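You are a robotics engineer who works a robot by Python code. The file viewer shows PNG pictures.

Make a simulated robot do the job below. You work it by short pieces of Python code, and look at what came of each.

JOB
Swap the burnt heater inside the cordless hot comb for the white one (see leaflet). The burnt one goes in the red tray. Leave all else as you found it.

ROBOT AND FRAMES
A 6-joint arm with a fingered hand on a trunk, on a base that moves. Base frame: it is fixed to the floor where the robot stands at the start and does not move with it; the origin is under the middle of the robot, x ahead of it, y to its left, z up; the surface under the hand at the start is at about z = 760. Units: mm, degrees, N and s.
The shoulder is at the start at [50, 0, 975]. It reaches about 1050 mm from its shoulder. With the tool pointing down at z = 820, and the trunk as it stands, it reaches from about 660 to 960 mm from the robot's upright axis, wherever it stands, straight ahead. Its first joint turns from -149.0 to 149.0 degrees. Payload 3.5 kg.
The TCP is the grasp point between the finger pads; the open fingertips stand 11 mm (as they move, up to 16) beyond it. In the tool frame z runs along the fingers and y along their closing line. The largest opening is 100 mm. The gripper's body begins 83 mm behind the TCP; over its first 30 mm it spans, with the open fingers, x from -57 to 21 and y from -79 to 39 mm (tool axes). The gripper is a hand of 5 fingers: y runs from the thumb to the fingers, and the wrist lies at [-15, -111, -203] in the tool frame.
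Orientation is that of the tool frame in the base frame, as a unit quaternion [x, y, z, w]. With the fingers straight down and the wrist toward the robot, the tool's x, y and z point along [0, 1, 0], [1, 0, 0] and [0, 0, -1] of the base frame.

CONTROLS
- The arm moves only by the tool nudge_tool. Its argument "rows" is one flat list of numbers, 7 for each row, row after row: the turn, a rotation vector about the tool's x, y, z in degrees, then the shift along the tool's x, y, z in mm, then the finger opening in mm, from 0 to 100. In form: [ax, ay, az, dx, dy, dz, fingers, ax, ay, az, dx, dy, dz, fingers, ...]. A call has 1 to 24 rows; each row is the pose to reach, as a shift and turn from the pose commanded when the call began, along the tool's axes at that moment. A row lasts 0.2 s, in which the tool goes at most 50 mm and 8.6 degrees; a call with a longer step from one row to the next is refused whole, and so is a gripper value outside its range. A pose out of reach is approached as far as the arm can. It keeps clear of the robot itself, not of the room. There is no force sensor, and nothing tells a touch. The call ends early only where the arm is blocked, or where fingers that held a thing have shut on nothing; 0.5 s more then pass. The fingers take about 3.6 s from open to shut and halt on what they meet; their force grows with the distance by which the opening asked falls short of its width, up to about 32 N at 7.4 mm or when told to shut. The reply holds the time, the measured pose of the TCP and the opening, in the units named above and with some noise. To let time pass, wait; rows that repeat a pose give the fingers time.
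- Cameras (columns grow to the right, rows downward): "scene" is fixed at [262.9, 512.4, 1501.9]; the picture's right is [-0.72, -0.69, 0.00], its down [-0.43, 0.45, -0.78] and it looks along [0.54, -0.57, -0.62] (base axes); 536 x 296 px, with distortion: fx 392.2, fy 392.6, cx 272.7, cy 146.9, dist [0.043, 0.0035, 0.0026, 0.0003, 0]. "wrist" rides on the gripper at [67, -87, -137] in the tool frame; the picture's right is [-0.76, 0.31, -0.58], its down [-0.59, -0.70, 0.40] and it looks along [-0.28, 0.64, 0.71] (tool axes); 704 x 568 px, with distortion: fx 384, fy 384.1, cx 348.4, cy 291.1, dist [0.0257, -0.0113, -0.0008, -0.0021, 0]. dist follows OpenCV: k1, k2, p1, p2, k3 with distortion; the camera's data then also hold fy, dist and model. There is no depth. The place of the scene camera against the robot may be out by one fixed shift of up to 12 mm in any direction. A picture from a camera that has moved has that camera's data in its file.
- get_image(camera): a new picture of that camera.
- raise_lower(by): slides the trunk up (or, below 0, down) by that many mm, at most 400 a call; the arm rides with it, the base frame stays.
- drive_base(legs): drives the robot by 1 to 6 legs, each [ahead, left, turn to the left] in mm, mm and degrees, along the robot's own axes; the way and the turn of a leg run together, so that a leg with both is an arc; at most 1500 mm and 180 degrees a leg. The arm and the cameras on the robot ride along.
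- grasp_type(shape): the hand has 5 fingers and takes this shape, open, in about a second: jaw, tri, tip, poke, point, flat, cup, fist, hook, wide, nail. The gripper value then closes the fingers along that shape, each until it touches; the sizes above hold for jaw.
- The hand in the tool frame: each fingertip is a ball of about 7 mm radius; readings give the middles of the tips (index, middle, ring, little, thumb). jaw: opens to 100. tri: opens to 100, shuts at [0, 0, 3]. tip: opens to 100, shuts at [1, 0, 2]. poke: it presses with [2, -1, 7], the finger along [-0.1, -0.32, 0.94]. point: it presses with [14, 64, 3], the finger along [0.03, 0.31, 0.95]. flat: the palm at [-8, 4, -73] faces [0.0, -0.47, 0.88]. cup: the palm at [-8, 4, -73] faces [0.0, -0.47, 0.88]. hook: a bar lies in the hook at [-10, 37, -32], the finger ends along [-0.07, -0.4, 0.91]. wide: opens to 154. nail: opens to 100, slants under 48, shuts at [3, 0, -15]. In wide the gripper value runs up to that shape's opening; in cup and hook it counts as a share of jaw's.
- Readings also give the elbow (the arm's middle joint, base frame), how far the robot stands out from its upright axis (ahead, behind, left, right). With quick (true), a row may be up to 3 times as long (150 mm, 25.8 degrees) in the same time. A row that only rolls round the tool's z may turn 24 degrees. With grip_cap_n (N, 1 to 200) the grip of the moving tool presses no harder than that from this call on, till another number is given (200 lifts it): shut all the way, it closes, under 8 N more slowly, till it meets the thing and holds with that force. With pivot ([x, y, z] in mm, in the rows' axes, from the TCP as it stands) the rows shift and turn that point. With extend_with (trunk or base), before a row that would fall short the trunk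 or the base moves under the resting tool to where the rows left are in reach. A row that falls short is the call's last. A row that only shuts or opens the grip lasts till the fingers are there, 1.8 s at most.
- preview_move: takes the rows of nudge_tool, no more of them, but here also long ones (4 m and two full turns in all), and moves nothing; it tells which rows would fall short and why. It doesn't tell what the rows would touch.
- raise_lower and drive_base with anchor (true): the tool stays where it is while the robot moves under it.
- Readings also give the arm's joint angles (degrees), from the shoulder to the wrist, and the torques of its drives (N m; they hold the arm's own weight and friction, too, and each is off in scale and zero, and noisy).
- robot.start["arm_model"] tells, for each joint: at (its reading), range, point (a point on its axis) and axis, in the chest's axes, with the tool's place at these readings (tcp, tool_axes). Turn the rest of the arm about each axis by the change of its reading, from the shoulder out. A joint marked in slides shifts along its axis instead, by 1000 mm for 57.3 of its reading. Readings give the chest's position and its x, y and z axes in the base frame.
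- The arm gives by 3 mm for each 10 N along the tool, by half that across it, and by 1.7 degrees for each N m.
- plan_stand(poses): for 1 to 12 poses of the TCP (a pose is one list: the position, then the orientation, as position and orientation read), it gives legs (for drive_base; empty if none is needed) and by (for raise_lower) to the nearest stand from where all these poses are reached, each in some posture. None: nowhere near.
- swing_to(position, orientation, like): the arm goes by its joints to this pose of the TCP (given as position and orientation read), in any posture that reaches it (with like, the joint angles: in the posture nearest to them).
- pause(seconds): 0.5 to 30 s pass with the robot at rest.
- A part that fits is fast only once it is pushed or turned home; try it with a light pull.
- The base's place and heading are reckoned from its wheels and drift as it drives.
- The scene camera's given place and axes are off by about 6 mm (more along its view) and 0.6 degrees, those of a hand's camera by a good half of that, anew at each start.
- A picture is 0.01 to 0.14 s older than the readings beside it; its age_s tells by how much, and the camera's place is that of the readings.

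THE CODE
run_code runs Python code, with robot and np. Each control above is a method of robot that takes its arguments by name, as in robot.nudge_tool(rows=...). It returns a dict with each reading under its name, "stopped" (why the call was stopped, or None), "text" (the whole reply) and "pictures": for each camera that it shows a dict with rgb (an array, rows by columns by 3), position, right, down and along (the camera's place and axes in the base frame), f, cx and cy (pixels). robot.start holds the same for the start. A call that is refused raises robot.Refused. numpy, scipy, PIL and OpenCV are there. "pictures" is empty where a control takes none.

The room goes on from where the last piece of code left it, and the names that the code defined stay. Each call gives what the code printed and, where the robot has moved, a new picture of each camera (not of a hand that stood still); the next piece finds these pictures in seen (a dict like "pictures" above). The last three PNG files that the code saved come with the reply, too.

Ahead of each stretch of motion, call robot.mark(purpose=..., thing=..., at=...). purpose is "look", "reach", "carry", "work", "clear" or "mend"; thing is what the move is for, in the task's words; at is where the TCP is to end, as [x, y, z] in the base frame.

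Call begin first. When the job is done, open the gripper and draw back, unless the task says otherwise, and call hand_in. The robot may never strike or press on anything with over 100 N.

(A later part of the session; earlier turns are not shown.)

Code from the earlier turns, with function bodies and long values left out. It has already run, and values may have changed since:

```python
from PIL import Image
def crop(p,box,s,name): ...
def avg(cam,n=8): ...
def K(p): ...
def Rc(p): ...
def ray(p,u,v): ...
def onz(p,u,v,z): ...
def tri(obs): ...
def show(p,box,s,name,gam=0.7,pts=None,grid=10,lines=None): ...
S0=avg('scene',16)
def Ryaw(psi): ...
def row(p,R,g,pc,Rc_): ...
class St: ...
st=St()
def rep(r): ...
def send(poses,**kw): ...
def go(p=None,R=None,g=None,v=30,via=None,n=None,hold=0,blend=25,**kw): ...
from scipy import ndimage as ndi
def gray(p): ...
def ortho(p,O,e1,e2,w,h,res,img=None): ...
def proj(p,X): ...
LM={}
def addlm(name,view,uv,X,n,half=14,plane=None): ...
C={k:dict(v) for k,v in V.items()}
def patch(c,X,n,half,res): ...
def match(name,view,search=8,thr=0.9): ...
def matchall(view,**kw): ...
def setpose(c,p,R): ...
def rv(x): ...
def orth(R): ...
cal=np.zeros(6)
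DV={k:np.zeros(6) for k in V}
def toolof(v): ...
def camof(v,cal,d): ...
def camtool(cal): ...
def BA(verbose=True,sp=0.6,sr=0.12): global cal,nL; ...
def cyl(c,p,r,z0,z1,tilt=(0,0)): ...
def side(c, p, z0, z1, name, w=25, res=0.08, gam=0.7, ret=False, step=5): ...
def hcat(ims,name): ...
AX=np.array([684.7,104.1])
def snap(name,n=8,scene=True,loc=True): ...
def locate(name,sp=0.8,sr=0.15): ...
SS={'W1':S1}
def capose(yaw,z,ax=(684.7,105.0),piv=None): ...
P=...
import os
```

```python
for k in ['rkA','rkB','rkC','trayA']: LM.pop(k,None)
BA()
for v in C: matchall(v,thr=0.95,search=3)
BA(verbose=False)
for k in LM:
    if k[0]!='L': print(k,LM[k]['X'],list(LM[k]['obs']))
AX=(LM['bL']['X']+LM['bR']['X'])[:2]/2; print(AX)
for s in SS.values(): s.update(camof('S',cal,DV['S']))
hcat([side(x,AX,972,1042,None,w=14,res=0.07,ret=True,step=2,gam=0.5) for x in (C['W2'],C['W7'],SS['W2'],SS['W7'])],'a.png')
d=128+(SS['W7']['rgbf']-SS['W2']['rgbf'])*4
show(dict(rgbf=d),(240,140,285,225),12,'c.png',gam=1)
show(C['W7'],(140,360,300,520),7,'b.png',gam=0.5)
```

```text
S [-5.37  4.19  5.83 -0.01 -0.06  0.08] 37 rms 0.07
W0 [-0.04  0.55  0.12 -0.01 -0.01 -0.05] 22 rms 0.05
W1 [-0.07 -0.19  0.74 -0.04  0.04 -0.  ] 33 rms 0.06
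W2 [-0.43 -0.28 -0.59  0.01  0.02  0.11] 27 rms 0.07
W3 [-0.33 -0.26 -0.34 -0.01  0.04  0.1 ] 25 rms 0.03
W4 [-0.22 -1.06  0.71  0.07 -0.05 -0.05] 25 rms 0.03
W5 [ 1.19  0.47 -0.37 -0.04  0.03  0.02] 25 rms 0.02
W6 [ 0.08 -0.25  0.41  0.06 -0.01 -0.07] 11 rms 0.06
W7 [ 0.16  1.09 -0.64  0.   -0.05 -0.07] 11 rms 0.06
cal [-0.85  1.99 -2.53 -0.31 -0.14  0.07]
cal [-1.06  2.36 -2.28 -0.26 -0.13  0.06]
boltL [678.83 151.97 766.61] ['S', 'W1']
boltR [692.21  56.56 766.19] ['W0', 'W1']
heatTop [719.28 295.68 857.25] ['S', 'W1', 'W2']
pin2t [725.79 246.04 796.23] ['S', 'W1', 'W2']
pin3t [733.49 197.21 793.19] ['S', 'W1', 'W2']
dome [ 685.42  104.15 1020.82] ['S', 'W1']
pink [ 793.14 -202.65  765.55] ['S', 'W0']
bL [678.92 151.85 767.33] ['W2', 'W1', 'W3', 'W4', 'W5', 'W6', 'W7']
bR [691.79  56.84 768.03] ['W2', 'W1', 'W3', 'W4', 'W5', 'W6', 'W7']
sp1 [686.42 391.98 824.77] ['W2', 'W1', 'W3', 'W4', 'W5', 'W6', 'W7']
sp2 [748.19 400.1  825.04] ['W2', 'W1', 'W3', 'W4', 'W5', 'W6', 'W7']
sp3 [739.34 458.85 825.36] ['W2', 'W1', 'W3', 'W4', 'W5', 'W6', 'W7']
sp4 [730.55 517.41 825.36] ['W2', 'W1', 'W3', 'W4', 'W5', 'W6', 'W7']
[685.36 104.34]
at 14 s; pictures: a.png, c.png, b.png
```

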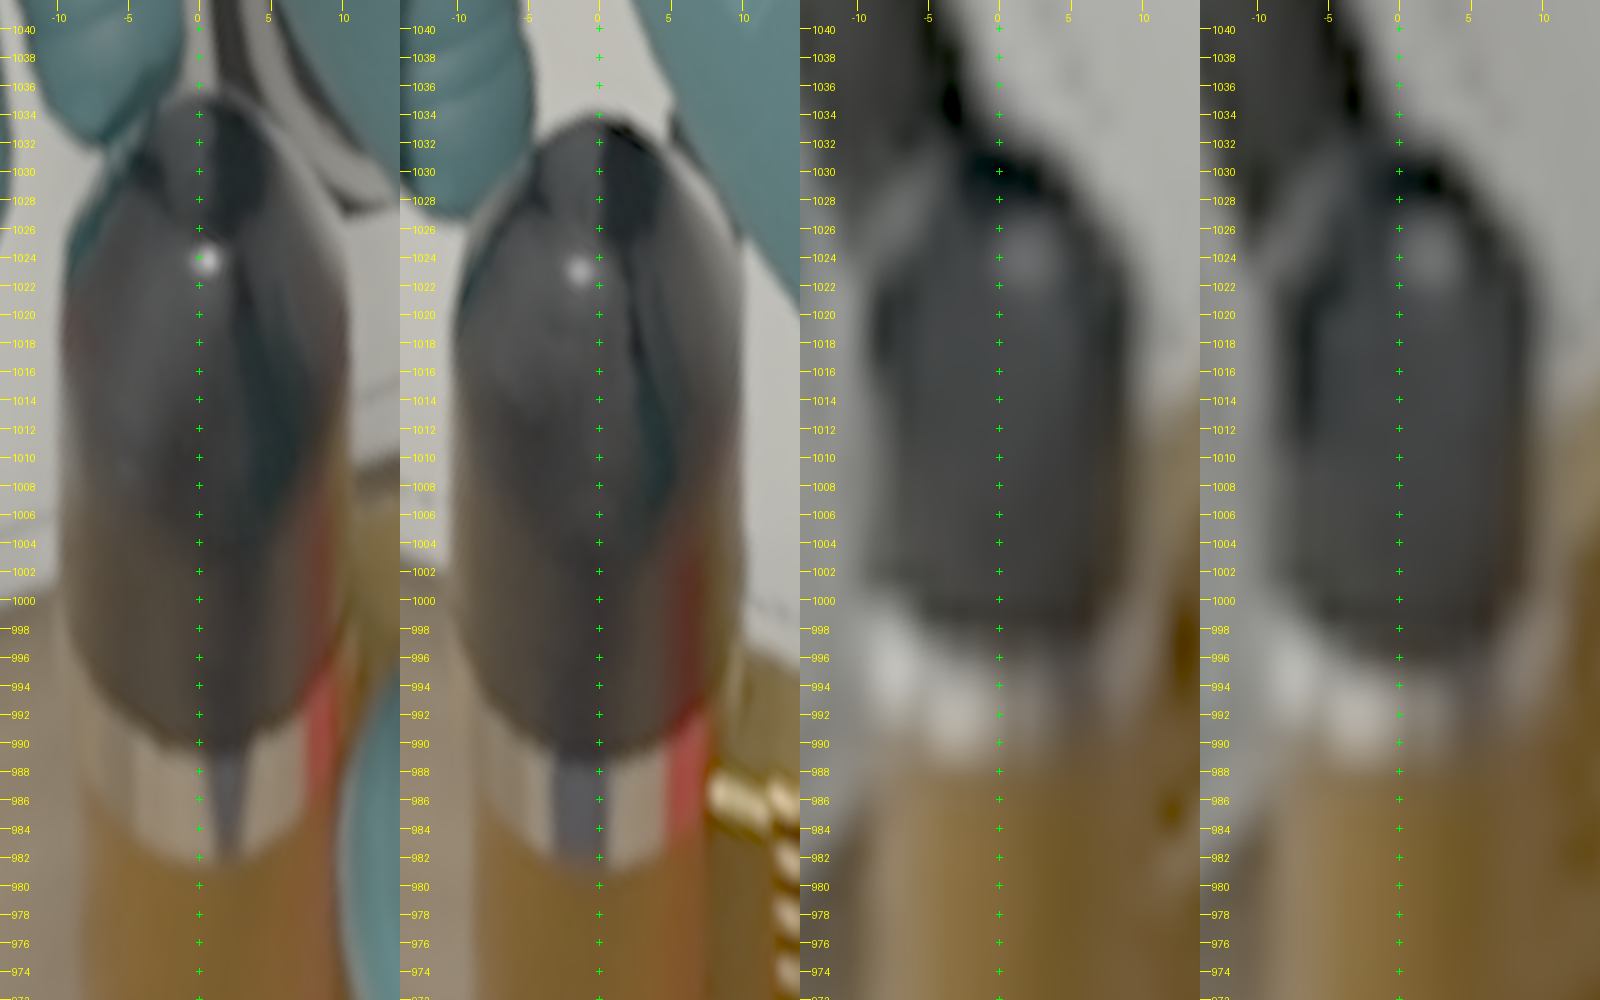

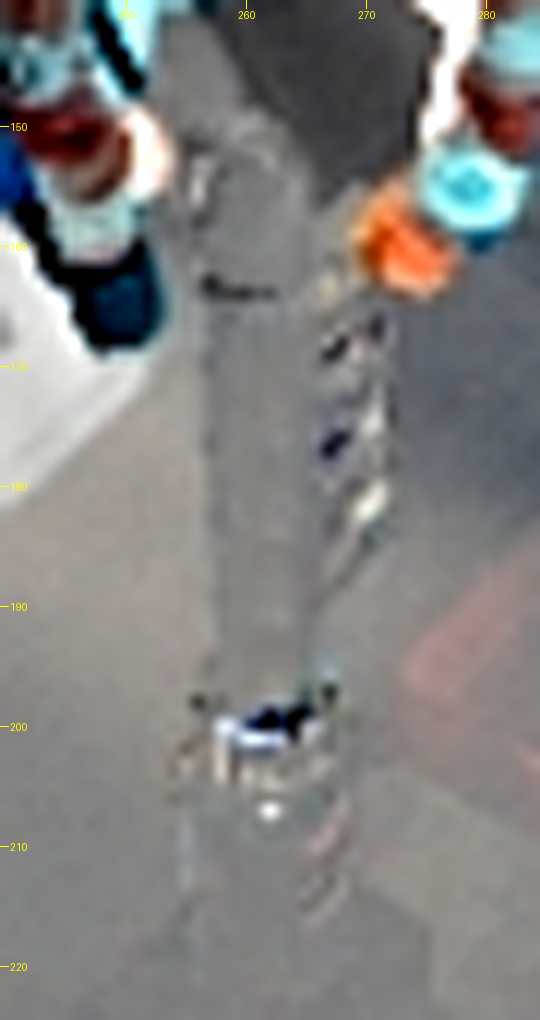

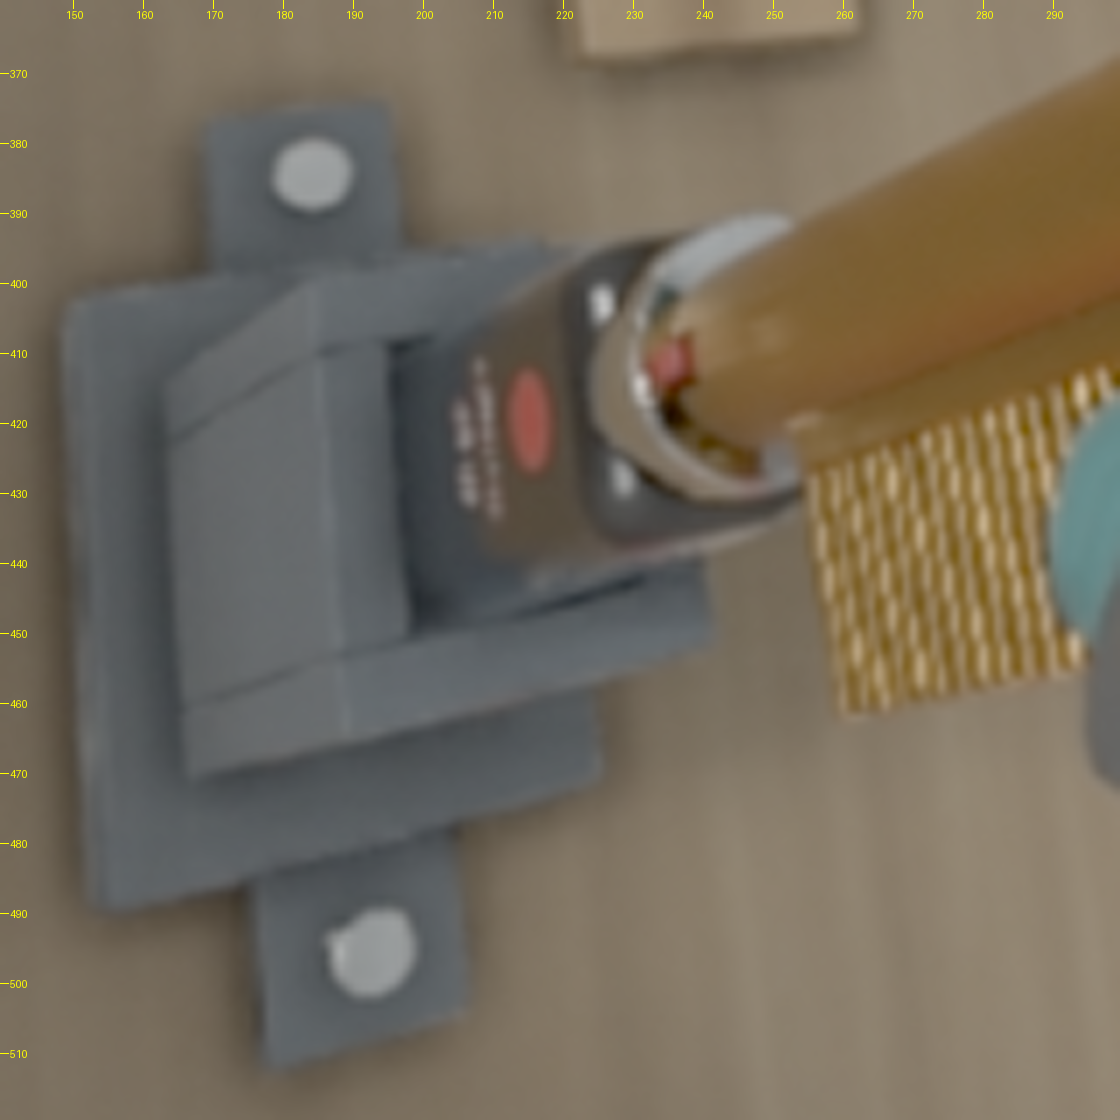

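```python
PIV=np.array([0,2.8,0])
p,R=capose(30,1016.3,ax=(685,104.9))
robot.mark(purpose='reach',thing='cap of the hot comb',at=[float(x) for x in p])
r=go(p,R,32)
c=snap('W8')
r=go(g=0,hold=1,grip_cap_n=10)
c=snap('W9')
robot.mark(purpose='work',thing='lift the cap off the hot comb',at=[float(p[0]),float(p[1]),1040])
r=go(st.p+[0,0,5],n=3)
c=snap('W10')
hcat([side(x,AX,850,1050,None,w=20,res=0.17,ret=True,step=10) for x in (C['W2'],C['W8'],C['W9'],C['W10'],SS['W9'],SS['W10'])],'a.png')
```

```text
t 16.1 stopped None cmd [ 682.58  103.5  1016.3 ] meas [ 681.7  102.7 1014.6] d [-0.88 -0.8  -1.7 ] drot [0.11 0.2  0.1 ] w 32.1
  tips [[7.3, 22.6, 4.4], [-8.4, 23.3, 2.6], [-23.8, -17.9, -40.8], [-33.6, -15.8, -48.0], [-0.3, -24.7, 2.9]] 
  q [-3.4, 114.0, 0.0, 6.7, 16.1, -80.5, -24.5] tq [0.85, 17.28, 1.19, 11.0, 0.01, 0.93, 0.04] chest [-0.2, 1.1, 974.1]
W8 25 marks rms 0.03 dv [-0.05  0.26  1.72  0.03 -0.06 -0.01] tool [ 682.4   103.02 1014.84] tool-cmd [-0.17 -0.48 -1.46] [0.08 0.24 0.07]
t 18.2 stopped None cmd [ 682.58  103.5  1016.3 ] meas [ 681.7  102.8 1014.7] d [-0.88 -0.7  -1.6 ] drot [0.06 0.1  0.35] w 14.7
  tips [[9.2, 15.4, 4.5], [-8.7, 13.6, 4.0], [-22.9, -18.7, -49.0], [-30.6, -18.4, -58.8], [0.5, -13.9, 3.6]] 
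  q [-3.4, 114.0, 0.0, 6.7, 16.1, -80.5, -24.6] tq [1.08, 17.31, 1.49, 10.93, 0.07, 0.89, 0.07] chest [-0.2, 1.0, 974.1]
W9 26 marks rms 0.04 dv [-0.04  0.29  1.71  0.02 -0.06 -0.01] tool [ 682.34  103.12 1014.91] tool-cmd [-0.24 -0.38 -1.39] [0.03 0.2  0.21]
t 19.2 stopped None cmd [ 682.58  103.5  1021.3 ] meas [ 681.7  103.2 1018.9] d [-0.88 -0.3  -2.4 ] drot [0.06 0.1  0.35] w 12.7
  tips [[8.1, 14.2, 4.1], [-10.0, 13.2, 4.2], [-22.8, -20.3, -55.1], [-32.4, -17.4, -63.4], [0.5, -13.9, 3.6]] 
  q [-3.5, 114.4, 0.0, 6.8, 16.0, -81.0, -24.4] tq [1.26, 20.49, 1.36, 13.0, 0.2, 1.31, 0.04] chest [-0.0, 1.1, 974.1]
W10 25 marks rms 0.04 dv [-0.23  1.36  0.32  0.05  0.17  0.04] tool [ 682.21  104.   1019.6 ] tool-cmd [-0.36  0.5  -1.7 ] [0.04 0.23 0.25]
at 19 s; pictures: scene, wrist, a.png
```

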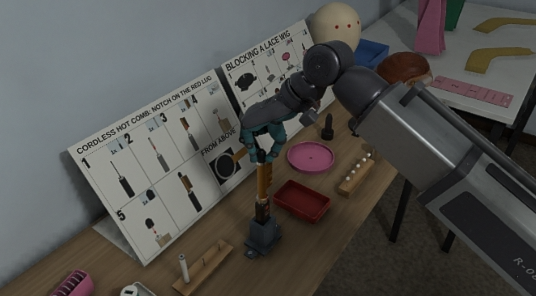

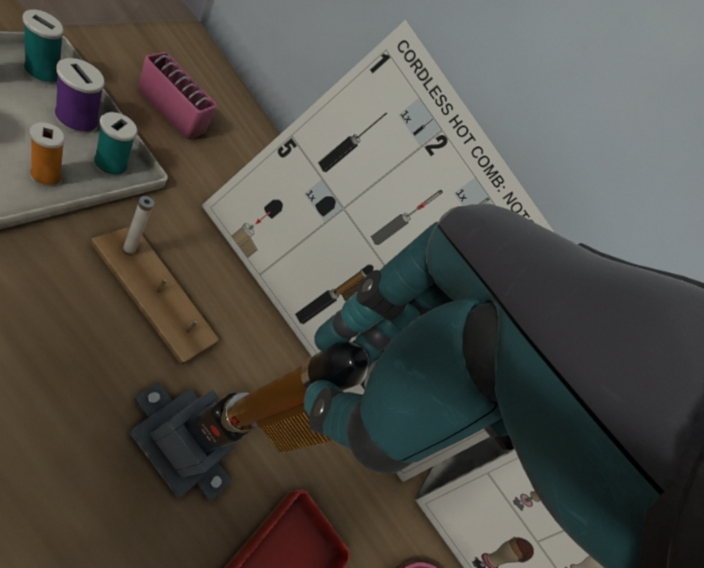

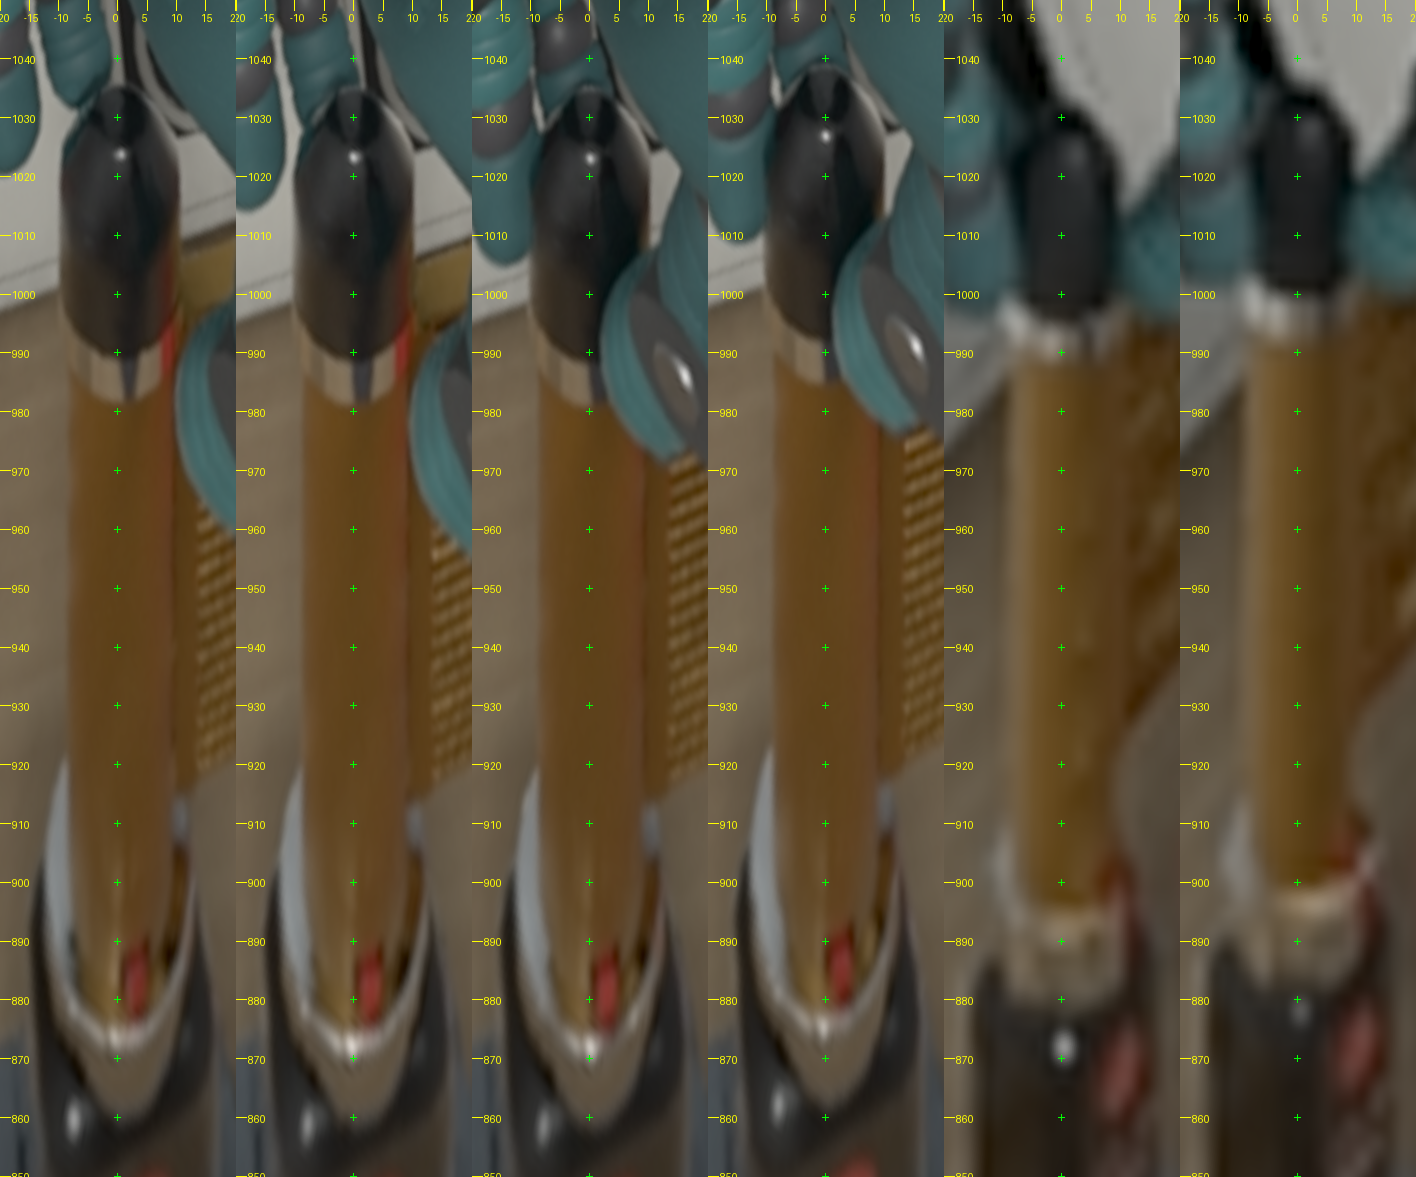

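```python
def sidearr(c,p,z0,z1,w=25,res=0.1):
    d=np.r_[np.array(p[:2])-c['position'][:2],0]; d/=np.linalg.norm(d); e=np.cross(d,[0,0,1.])
    O=np.array([p[0],p[1],z1])-w*e
    return ortho(c,O,e,np.array([0,0,-1.]),2*w,z1-z0,res,img=c['rgbf'].astype(np.float32))
ims=[]
for v,dz in [('W2',0),('W3',4.3),('W4',3.5),('W5',12),('W8',-0.4),('W9',-0.4),('W10',3.3)]:
    ims.append(side(C[v],AX,975+dz,1040+dz,None,w=9,res=0.07,ret=True,step=2,gam=0.5))
    a=sidearr(C[v],AX,975+dz,1000+dz,w=3,res=0.05)[:,10:40].mean(1); z=1000+dz-0.05*np.arange(len(a))
    g=ndi.gaussian_filter1d(a[:,2],8,order=1)
    def cen(g):
        i=g.argmax(); w=np.clip(g-0.5*g[i],0,None)*(np.abs(np.arange(len(g))-i)<40); return (w*z).sum()/w.sum()
    print(v,cen(g),cen(-g),cen(g)-cen(-g))
hcat(ims,'a.png')
show(S0,(215,20,345,165),8,'b.png',gam=0.6)
```

```text
W2 989.2193524122204 982.0487839709901 7.170568441230216
W3 993.580737280269 986.4817379204039 7.098999359865047
W4 992.2283423883069 985.1698294581252 7.0585129301817915
W5 1000.3908599212458 993.3326906433259 7.0581692779198875
W8 988.7368462813705 981.421026874499 7.315819406871469
W9 988.4871602220778 981.1979131188409 7.289247103236903
W10 992.1975880966909 985.0081582471827 7.189429849508201
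at 19 s; pictures: a.png, b.png
```

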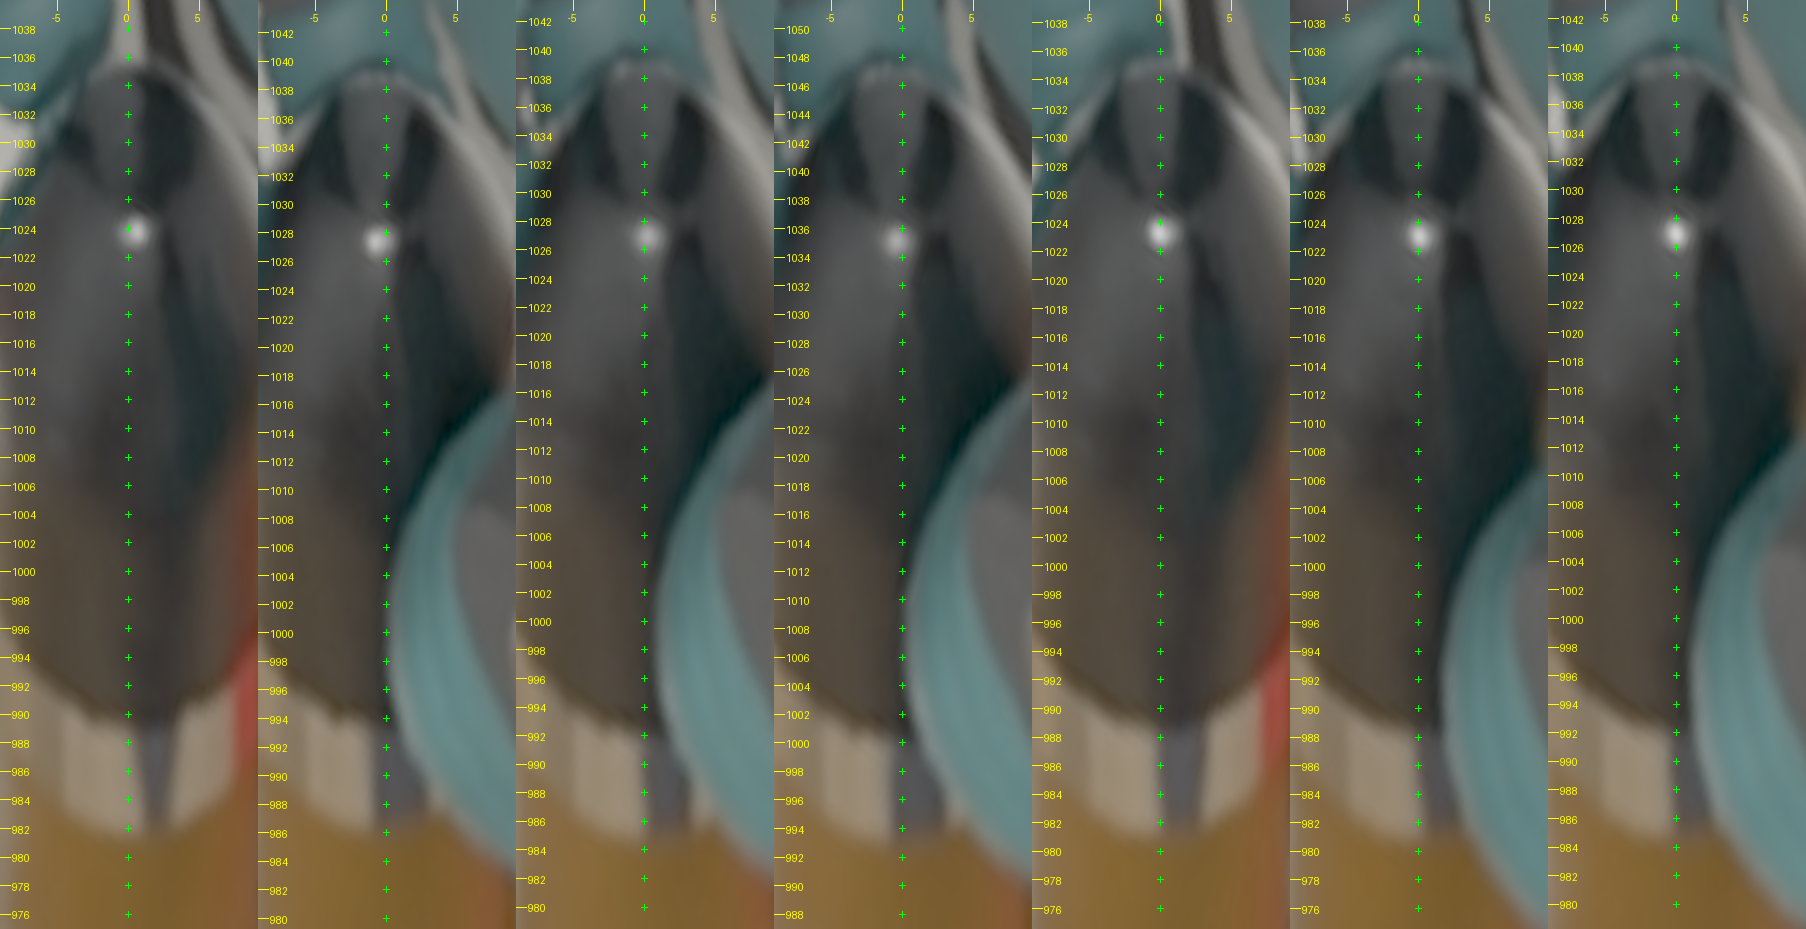

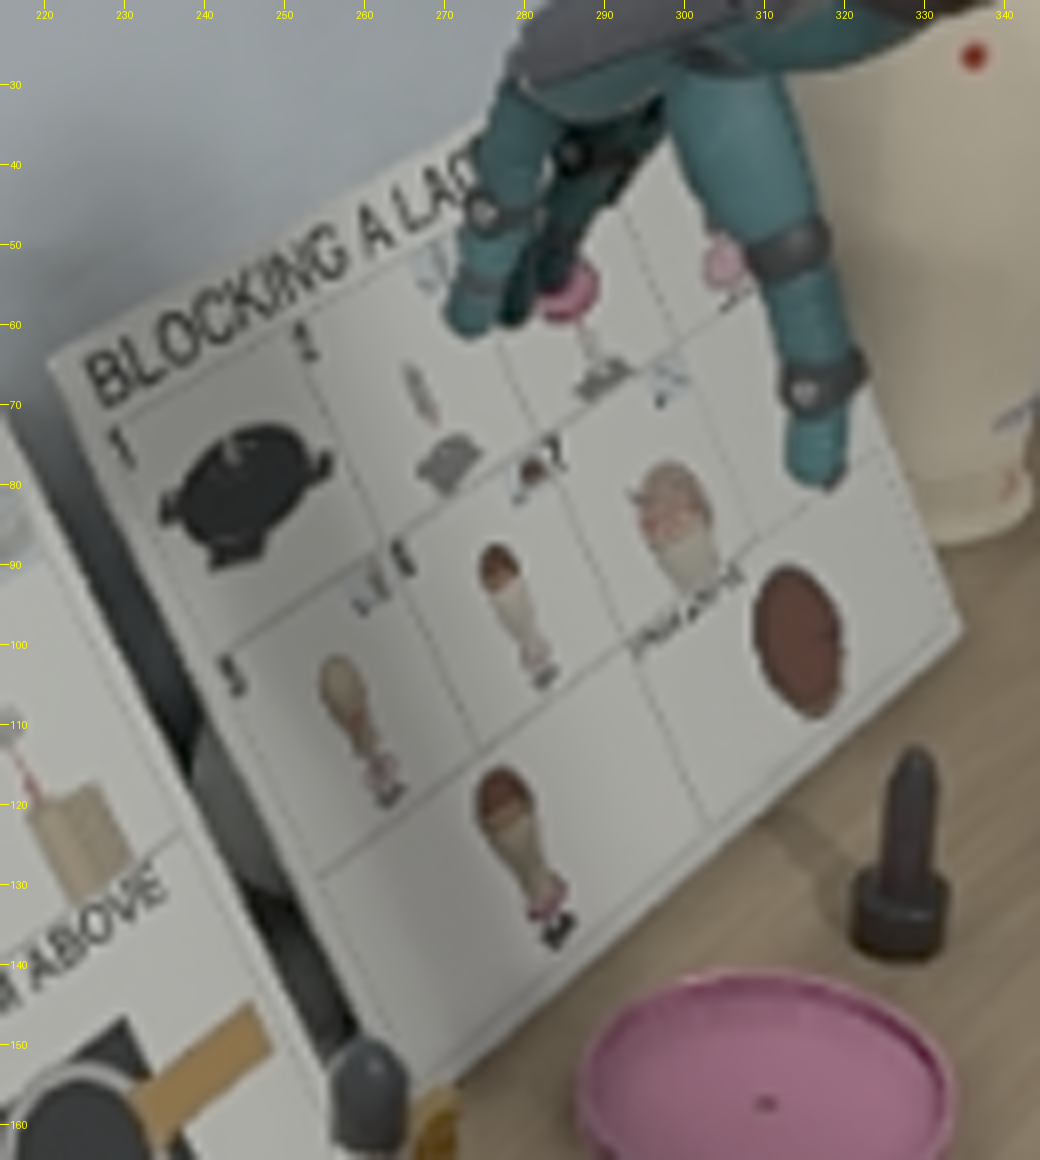

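```python
CA=(685.2,104.8)
robot.mark(purpose='work',thing='unscrew the cap of the hot comb',at=[684,103,1017])
r=send([(*capose(y,z,ax=CA),0) for y,z in ((30,1018.5),(33,1016.8),(40,1016.8),(48,1016.8),(56,1016.8),(62,1016.8))])
c=snap('W11')
r=go(g=36)
c=snap('W12')
r=robot.raise_lower(by=235,anchor=True); rep(r); print(r['text'])
c=snap('W13')
for seq in (range(62,200,6),range(62,-180,-10)):
    rows=[]; seq=list(seq)[1:]
    for y in seq: rows+=row(*capose(y,1017),30,st.p,st.R)
    print(seq); print(robot.preview_move(rows=[float(x) for x in rows])['text'])
hcat([side(x,AX,900,1050,None,w=20,res=0.15,ret=True,step=10) for x in (C['W8'],C['W11'],C['W12'],C['W13'])],'a.png')
```

```text
t 20.9 stopped None cmd [ 683.89  102.33 1016.8 ] meas [ 684.8  101.1 1015.6] d [ 0.91 -1.23 -1.2 ] drot [-0.17 -0.19  0.23] w 14.2
  tips [[8.1, 14.2, 4.1], [-8.5, 14.6, 4.0], [-22.8, -20.3, -55.1], [-32.4, -17.4, -63.4], [0.5, -13.9, 3.6]] 
  q [0.5, 112.2, 0.0, 9.4, 32.3, -92.6, -55.5] tq [1.92, 21.04, 1.51, 12.32, 0.71, 0.79, 0.2] chest [0.1, 1.0, 974.1]
W11 12 marks rms 0.07 dv [ 1.82  0.05  0.15 -0.01 -0.07 -0.1 ] tool [ 684.96  101.03 1015.38] tool-cmd [ 1.07 -1.3  -1.42] [-0.11 -0.13  0.17]
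t 22.6 stopped None cmd [ 683.89  102.33 1016.8 ] meas [ 684.5  102.4 1015.9] d [ 0.61  0.07 -0.9 ] drot [-0.11  0.03  0.12] w 35.7
  tips [[8.4, 25.5, 3.6], [-8.8, 24.6, 4.7], [-22.8, -17.1, -41.0], [-32.9, -16.9, -49.9], [-0.3, -26.6, 2.9]] 
  q [0.4, 112.3, 0.0, 9.4, 32.3, -92.6, -55.3] tq [1.53, 18.46, 1.16, 10.94, 0.26, 0.67, 0.11] chest [-0.1, 1.0, 974.1]
W12 8 marks rms 0.07 dv [-0.07 -0.56  0.16 -0.02 -0.04  0.03] tool [ 684.59  101.13 1016.45] tool-cmd [ 0.71 -1.2  -0.35] [-0.07 -0.11  0.05]
t 26.6 stopped None cmd [ 683.89  102.33 1016.8 ] meas [ 685.   102.6 1015.5] d [ 1.11  0.27 -1.3 ] drot [-0.11  0.03  0.12] w 35.7
  tips [[8.4, 25.5, 3.6], [-8.8, 24.6, 4.7], [-22.8, -17.1, -41.0], [-33.0, -16.0, -48.9], [-0.3, -26.6, 2.9]] 
  q [0.4, 91.0, 0.0, 6.7, 33.6, -74.7, -66.9] tq [1.47, 18.89, 1.42, 0.91, 0.41, 0.47, 0.18] chest [-0.2, 1.3, 1208.6]
t: 26.6
position: [685.0, 102.6, 1015.5]
orientation: [0.241, 0.971, -0.001, 0.0]
gripper_width: 35.7
shape: tri
fingertips: [[8.4, 25.5, 3.6], [-8.8, 24.6, 4.7], [-22.8, -17.1, -41.0], [-33.0, -16.0, -48.9], [-0.3, -26.6, 2.9]]
joint angles: [0.4, 91.0, 0.0, 6.7, 33.6, -74.7, -66.9]
joint torques: [1.47, 18.89, 1.42, 0.91, 0.41, 0.47, 0.18]
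elbow: [546.8, -4.1, 1217.7]
trunk travel left (down, up): [-705.0, 5.0]
robot x, y, heading: [-1.4, -1.2, -0.2]
stands out: [750.0, 310.0, 310.0, 310.0]
chest position: [-0.2, 1.3, 1208.6]
chest axes: [[1.0, 0.0, 0.0005], [0.0, 1.0, -0.0007], [-0.0005, 0.0007, 1.0]]
W13 9 marks rms 0.05 dv [ 0.12 -0.58  0.29 -0.04  0.01  0.03] tool [ 685.27  101.31 1016.17] tool-cmd [ 1.38 -1.02 -0.63] [-0.09 -0.07  0.07]
[68, 74, 80, 86, 92, 98, 104, 110, 116, 122, 128, 134, 140, 146, 152, 158, 164, 170, 176, 182, 188, 194]
would fall short: row 14, 15, 16, 17, 18, 19, 20, 21, 22 (row 14: joint 5 at its end (1 is at the shoulder); short by 3.0 mm and 8.0 degrees; no clear posture reaches the last pose from here; it does with the base 424.0 mm ahead and -424.0 to the left; it does with the tool turned by [-15.0, -26.0, 0.0] degrees about the base axes; with extend_with the robot looks for a place from which the rows are in reach)
fingertips at the last pose, as now bent (base frame): [[665.0, 90.0, 1013.0], [661.0, 107.0, 1013.0], [698.0, 132.0, 1058.0], [695.0, 141.0, 1066.0], [713.0, 111.0, 1014.0]]
[52, 42, 32, 22, 12, 2, -8, -18, -28, -38, -48, -58, -68, -78, -88, -98, -108, -118, -128, -138, -148, -158, -168, -178]
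would fall short: row 18, 19, 20, 21, 22, 23, 24 (row 18: joint 5 at its end (1 is at the shoulder); short by 2.0 mm and 103.0 degrees; no clear posture reaches the last pose from here; it does with the base 424.0 mm ahead and -424.0 to the left; it does with the tool turned by [1.0, -15.0, 0.0] degrees about the base axes; with extend_with the robot looks for a place from which the rows are in reach)
fingertips at the last pose, as now bent (base frame): [[663.0, 95.0, 1013.0], [662.0, 112.0, 1013.0], [704.0, 128.0, 1058.0], [702.0, 138.0, 1066.0], [714.0, 105.0, 1014.0]]
at 27 s; pictures: scene, wrist, a.png
```

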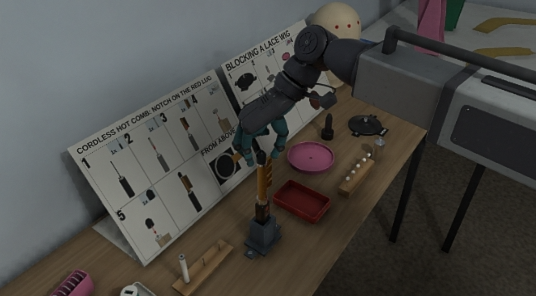

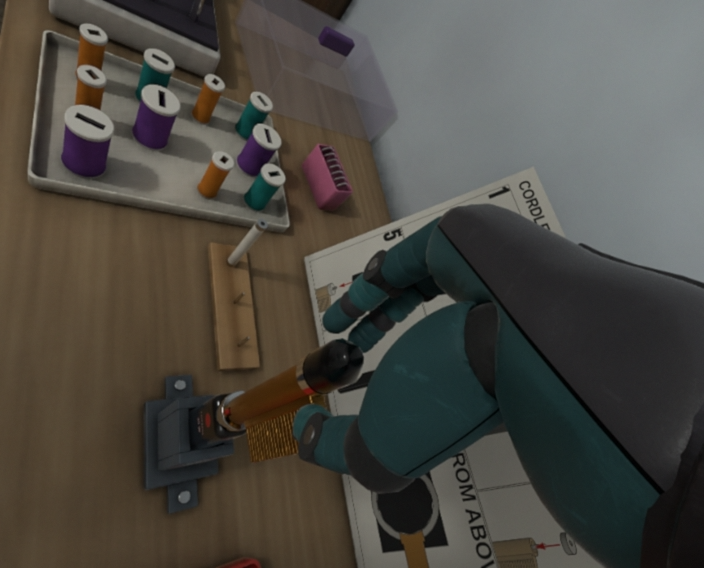

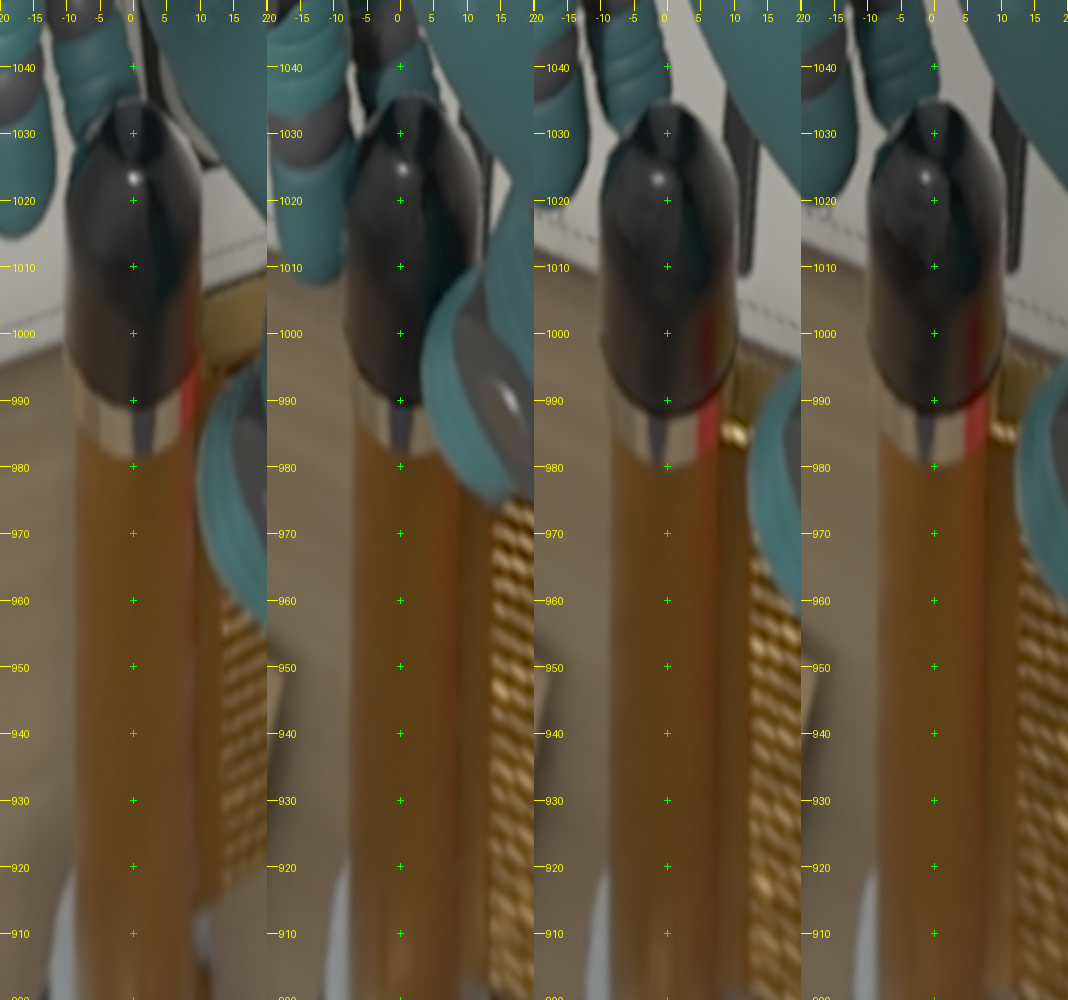

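```python
def yaw_of(R): return np.degrees(np.arctan2(R[1,1],R[0,1]))
def turn(dyaw,dz=0,g=None,rate=14,**kw):
    g=st.g if g is None else g
    n=int(min(24,np.ceil(1.29*abs(dyaw)/rate))); t=np.arange(1,n+1)/n; f=0.5*t+0.5*(0.5-0.5*np.cos(np.pi*t))
    rows=[]
    for x in f: rows+=[0,0,-dyaw*x,0,0,-dz*x,g]
    rows=[float(x) for x in rows]
    try: r=robot.nudge_tool(rows=rows,pivot=[float(x) for x in PIV],**kw)
    except robot.Refused as e:
        print('refused:',e); r=robot.nudge_tool(rows=rows,pivot=[float(x) for x in PIV],quick=True,**kw)
    cpt=st.p+st.R@PIV; st.R=rv([0,0,dyaw])@st.R; st.p=cpt+[0,0,dz]-st.R@PIV; st.g=g
    rep(r)
    if r['stopped']: print(r['text'])
    return r
robot.mark(purpose='work',thing='unscrew the cap of the hot comb',at=[686,107,1017])
r=turn(-162,rate=18)
c=snap('W14')
hcat([side(x,AX,900,1050,None,w=40,res=0.15,ret=True,step=10) for x in (C['W14'],SS['W14'])],'a.png')
```

```text
t 29.4 stopped None cmd [ 685.69  107.56 1016.8 ] meas [ 686.2  106.  1016.9] d [ 0.51 -1.56  0.1 ] drot [ 0.01  0.11 -0.1 ] w 35.7
  tips [[8.4, 25.5, 3.6], [-8.8, 24.6, 4.7], [-22.8, -17.1, -41.0], [-33.0, -16.0, -48.9], [-0.3, -26.6, 2.9]] 
  q [-18.8, 90.9, 0.0, 11.4, -33.6, -107.8, 113.3] tq [0.62, 19.06, 1.13, 1.07, -1.02, -0.08, 0.06] chest [0.0, 1.7, 1208.6]
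W14 2 marks rms 0.05 dv [ 0.39  1.88  1.18  0.09 -0.14  0.18] tool [ 685.79  108.21 1017.14] tool-cmd [0.1  0.65 0.34] [ 0.07 -0.05 -0.05]
at 29 s; pictures: scene, wrist, a.png
```

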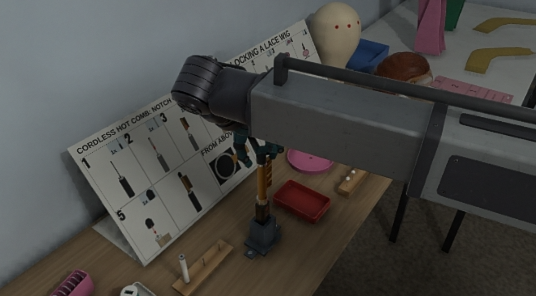

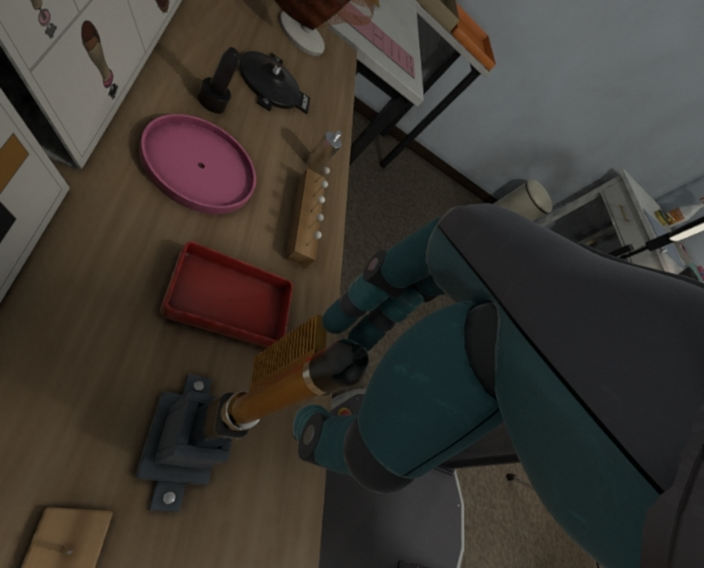

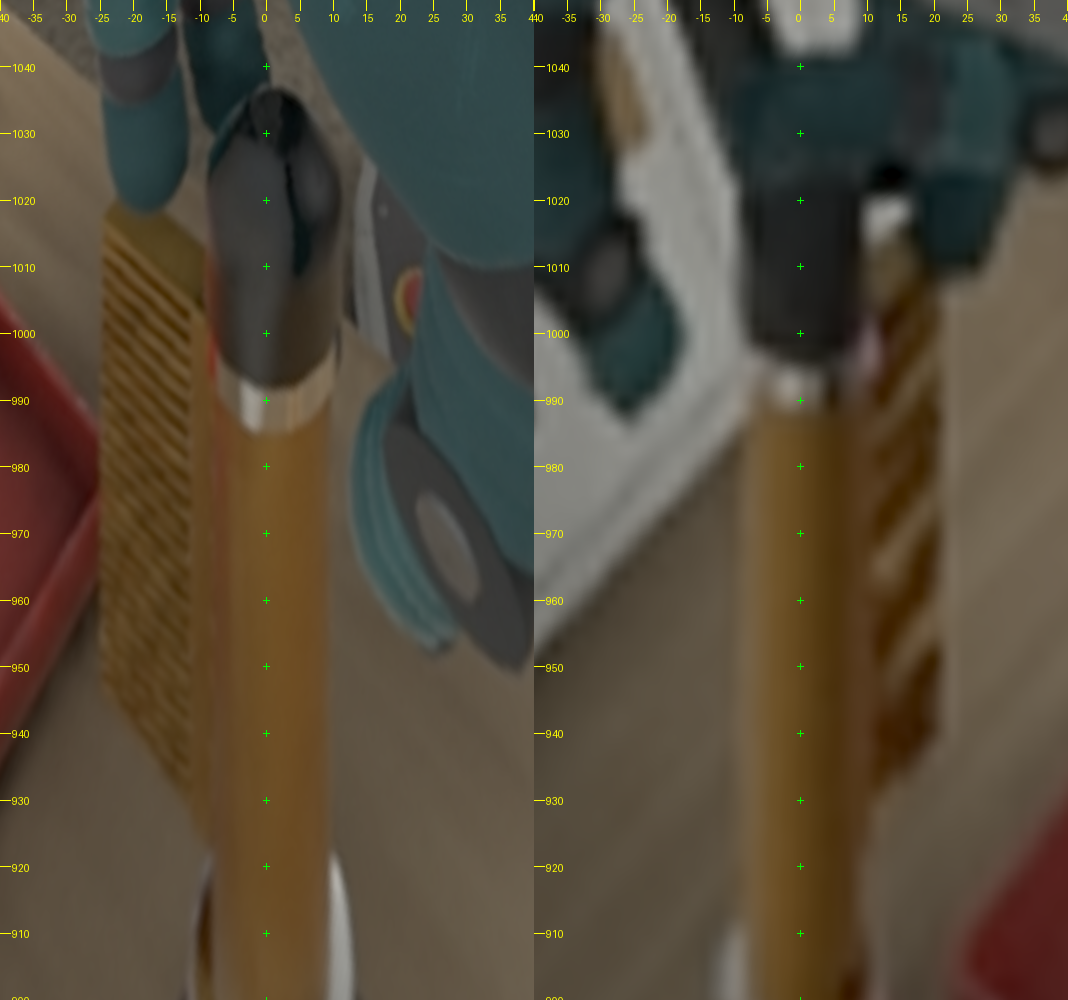

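```python
r=go(g=0,grip_cap_n=10)
c=snap('W15')
r=turn(230,dz=3,rate=14)
c=snap('W16')
hcat([side(x,AX,850,1050,None,w=25,res=0.15,ret=True,step=10) for x in (C['W15'],C['W16'],SS['W15'],SS['W16'])],'a.png')
```

```text
t 31.3 stopped None cmd [ 685.69  107.56 1016.8 ] meas [ 686.4  106.1 1016.4] d [ 0.71 -1.46 -0.4 ] drot [-0.24 -0.09  0.02] w 13.7
  tips [[9.4, 13.4, 3.7], [-9.4, 16.4, 3.9], [-22.9, -18.8, -48.4], [-31.7, -17.7, -56.8], [0.0, -12.0, 2.9]] 
  q [-18.9, 90.9, 0.0, 11.3, -33.7, -107.6, 113.1] tq [0.88, 20.49, 0.98, 1.58, -1.03, -0.11, 0.1] chest [0.0, 1.6, 1208.6]
W15 1 marks rms 0.02 dv [ 1.3   0.33  0.21  0.02 -0.17  0.17] tool [ 686.63  108.05 1015.8 ] tool-cmd [ 0.94  0.49 -1.  ] [-0.07 -0.25  0.19]
t 36.2 stopped None cmd [ 687.    102.66 1019.8 ] meas [ 688.9  100.3 1018. ] d [ 1.9  -2.36 -1.8 ] drot [0.22 0.08 0.13] w 13.7
  tips [[9.4, 13.4, 3.7], [-9.4, 16.4, 3.9], [-22.3, -20.4, -54.9], [-32.2, -17.1, -62.9], [0.6, -12.3, 2.8]] 
  q [-1.9, 91.0, 0.0, 13.9, 31.0, -112.7, -121.5] tq [1.85, 22.99, 1.47, 1.58, 0.58, -0.55, 0.14] chest [0.3, 1.4, 1208.6]
W16 3 marks rms 0.05 dv [ 1.95 -0.47 -0.41 -0.08 -0.07 -0.32] tool [ 688.68  101.29 1018.61] tool-cmd [ 1.68 -1.36 -1.19] [-0.02 -0.17 -0.21]
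at 36 s; pictures: scene, wrist, a.png
```

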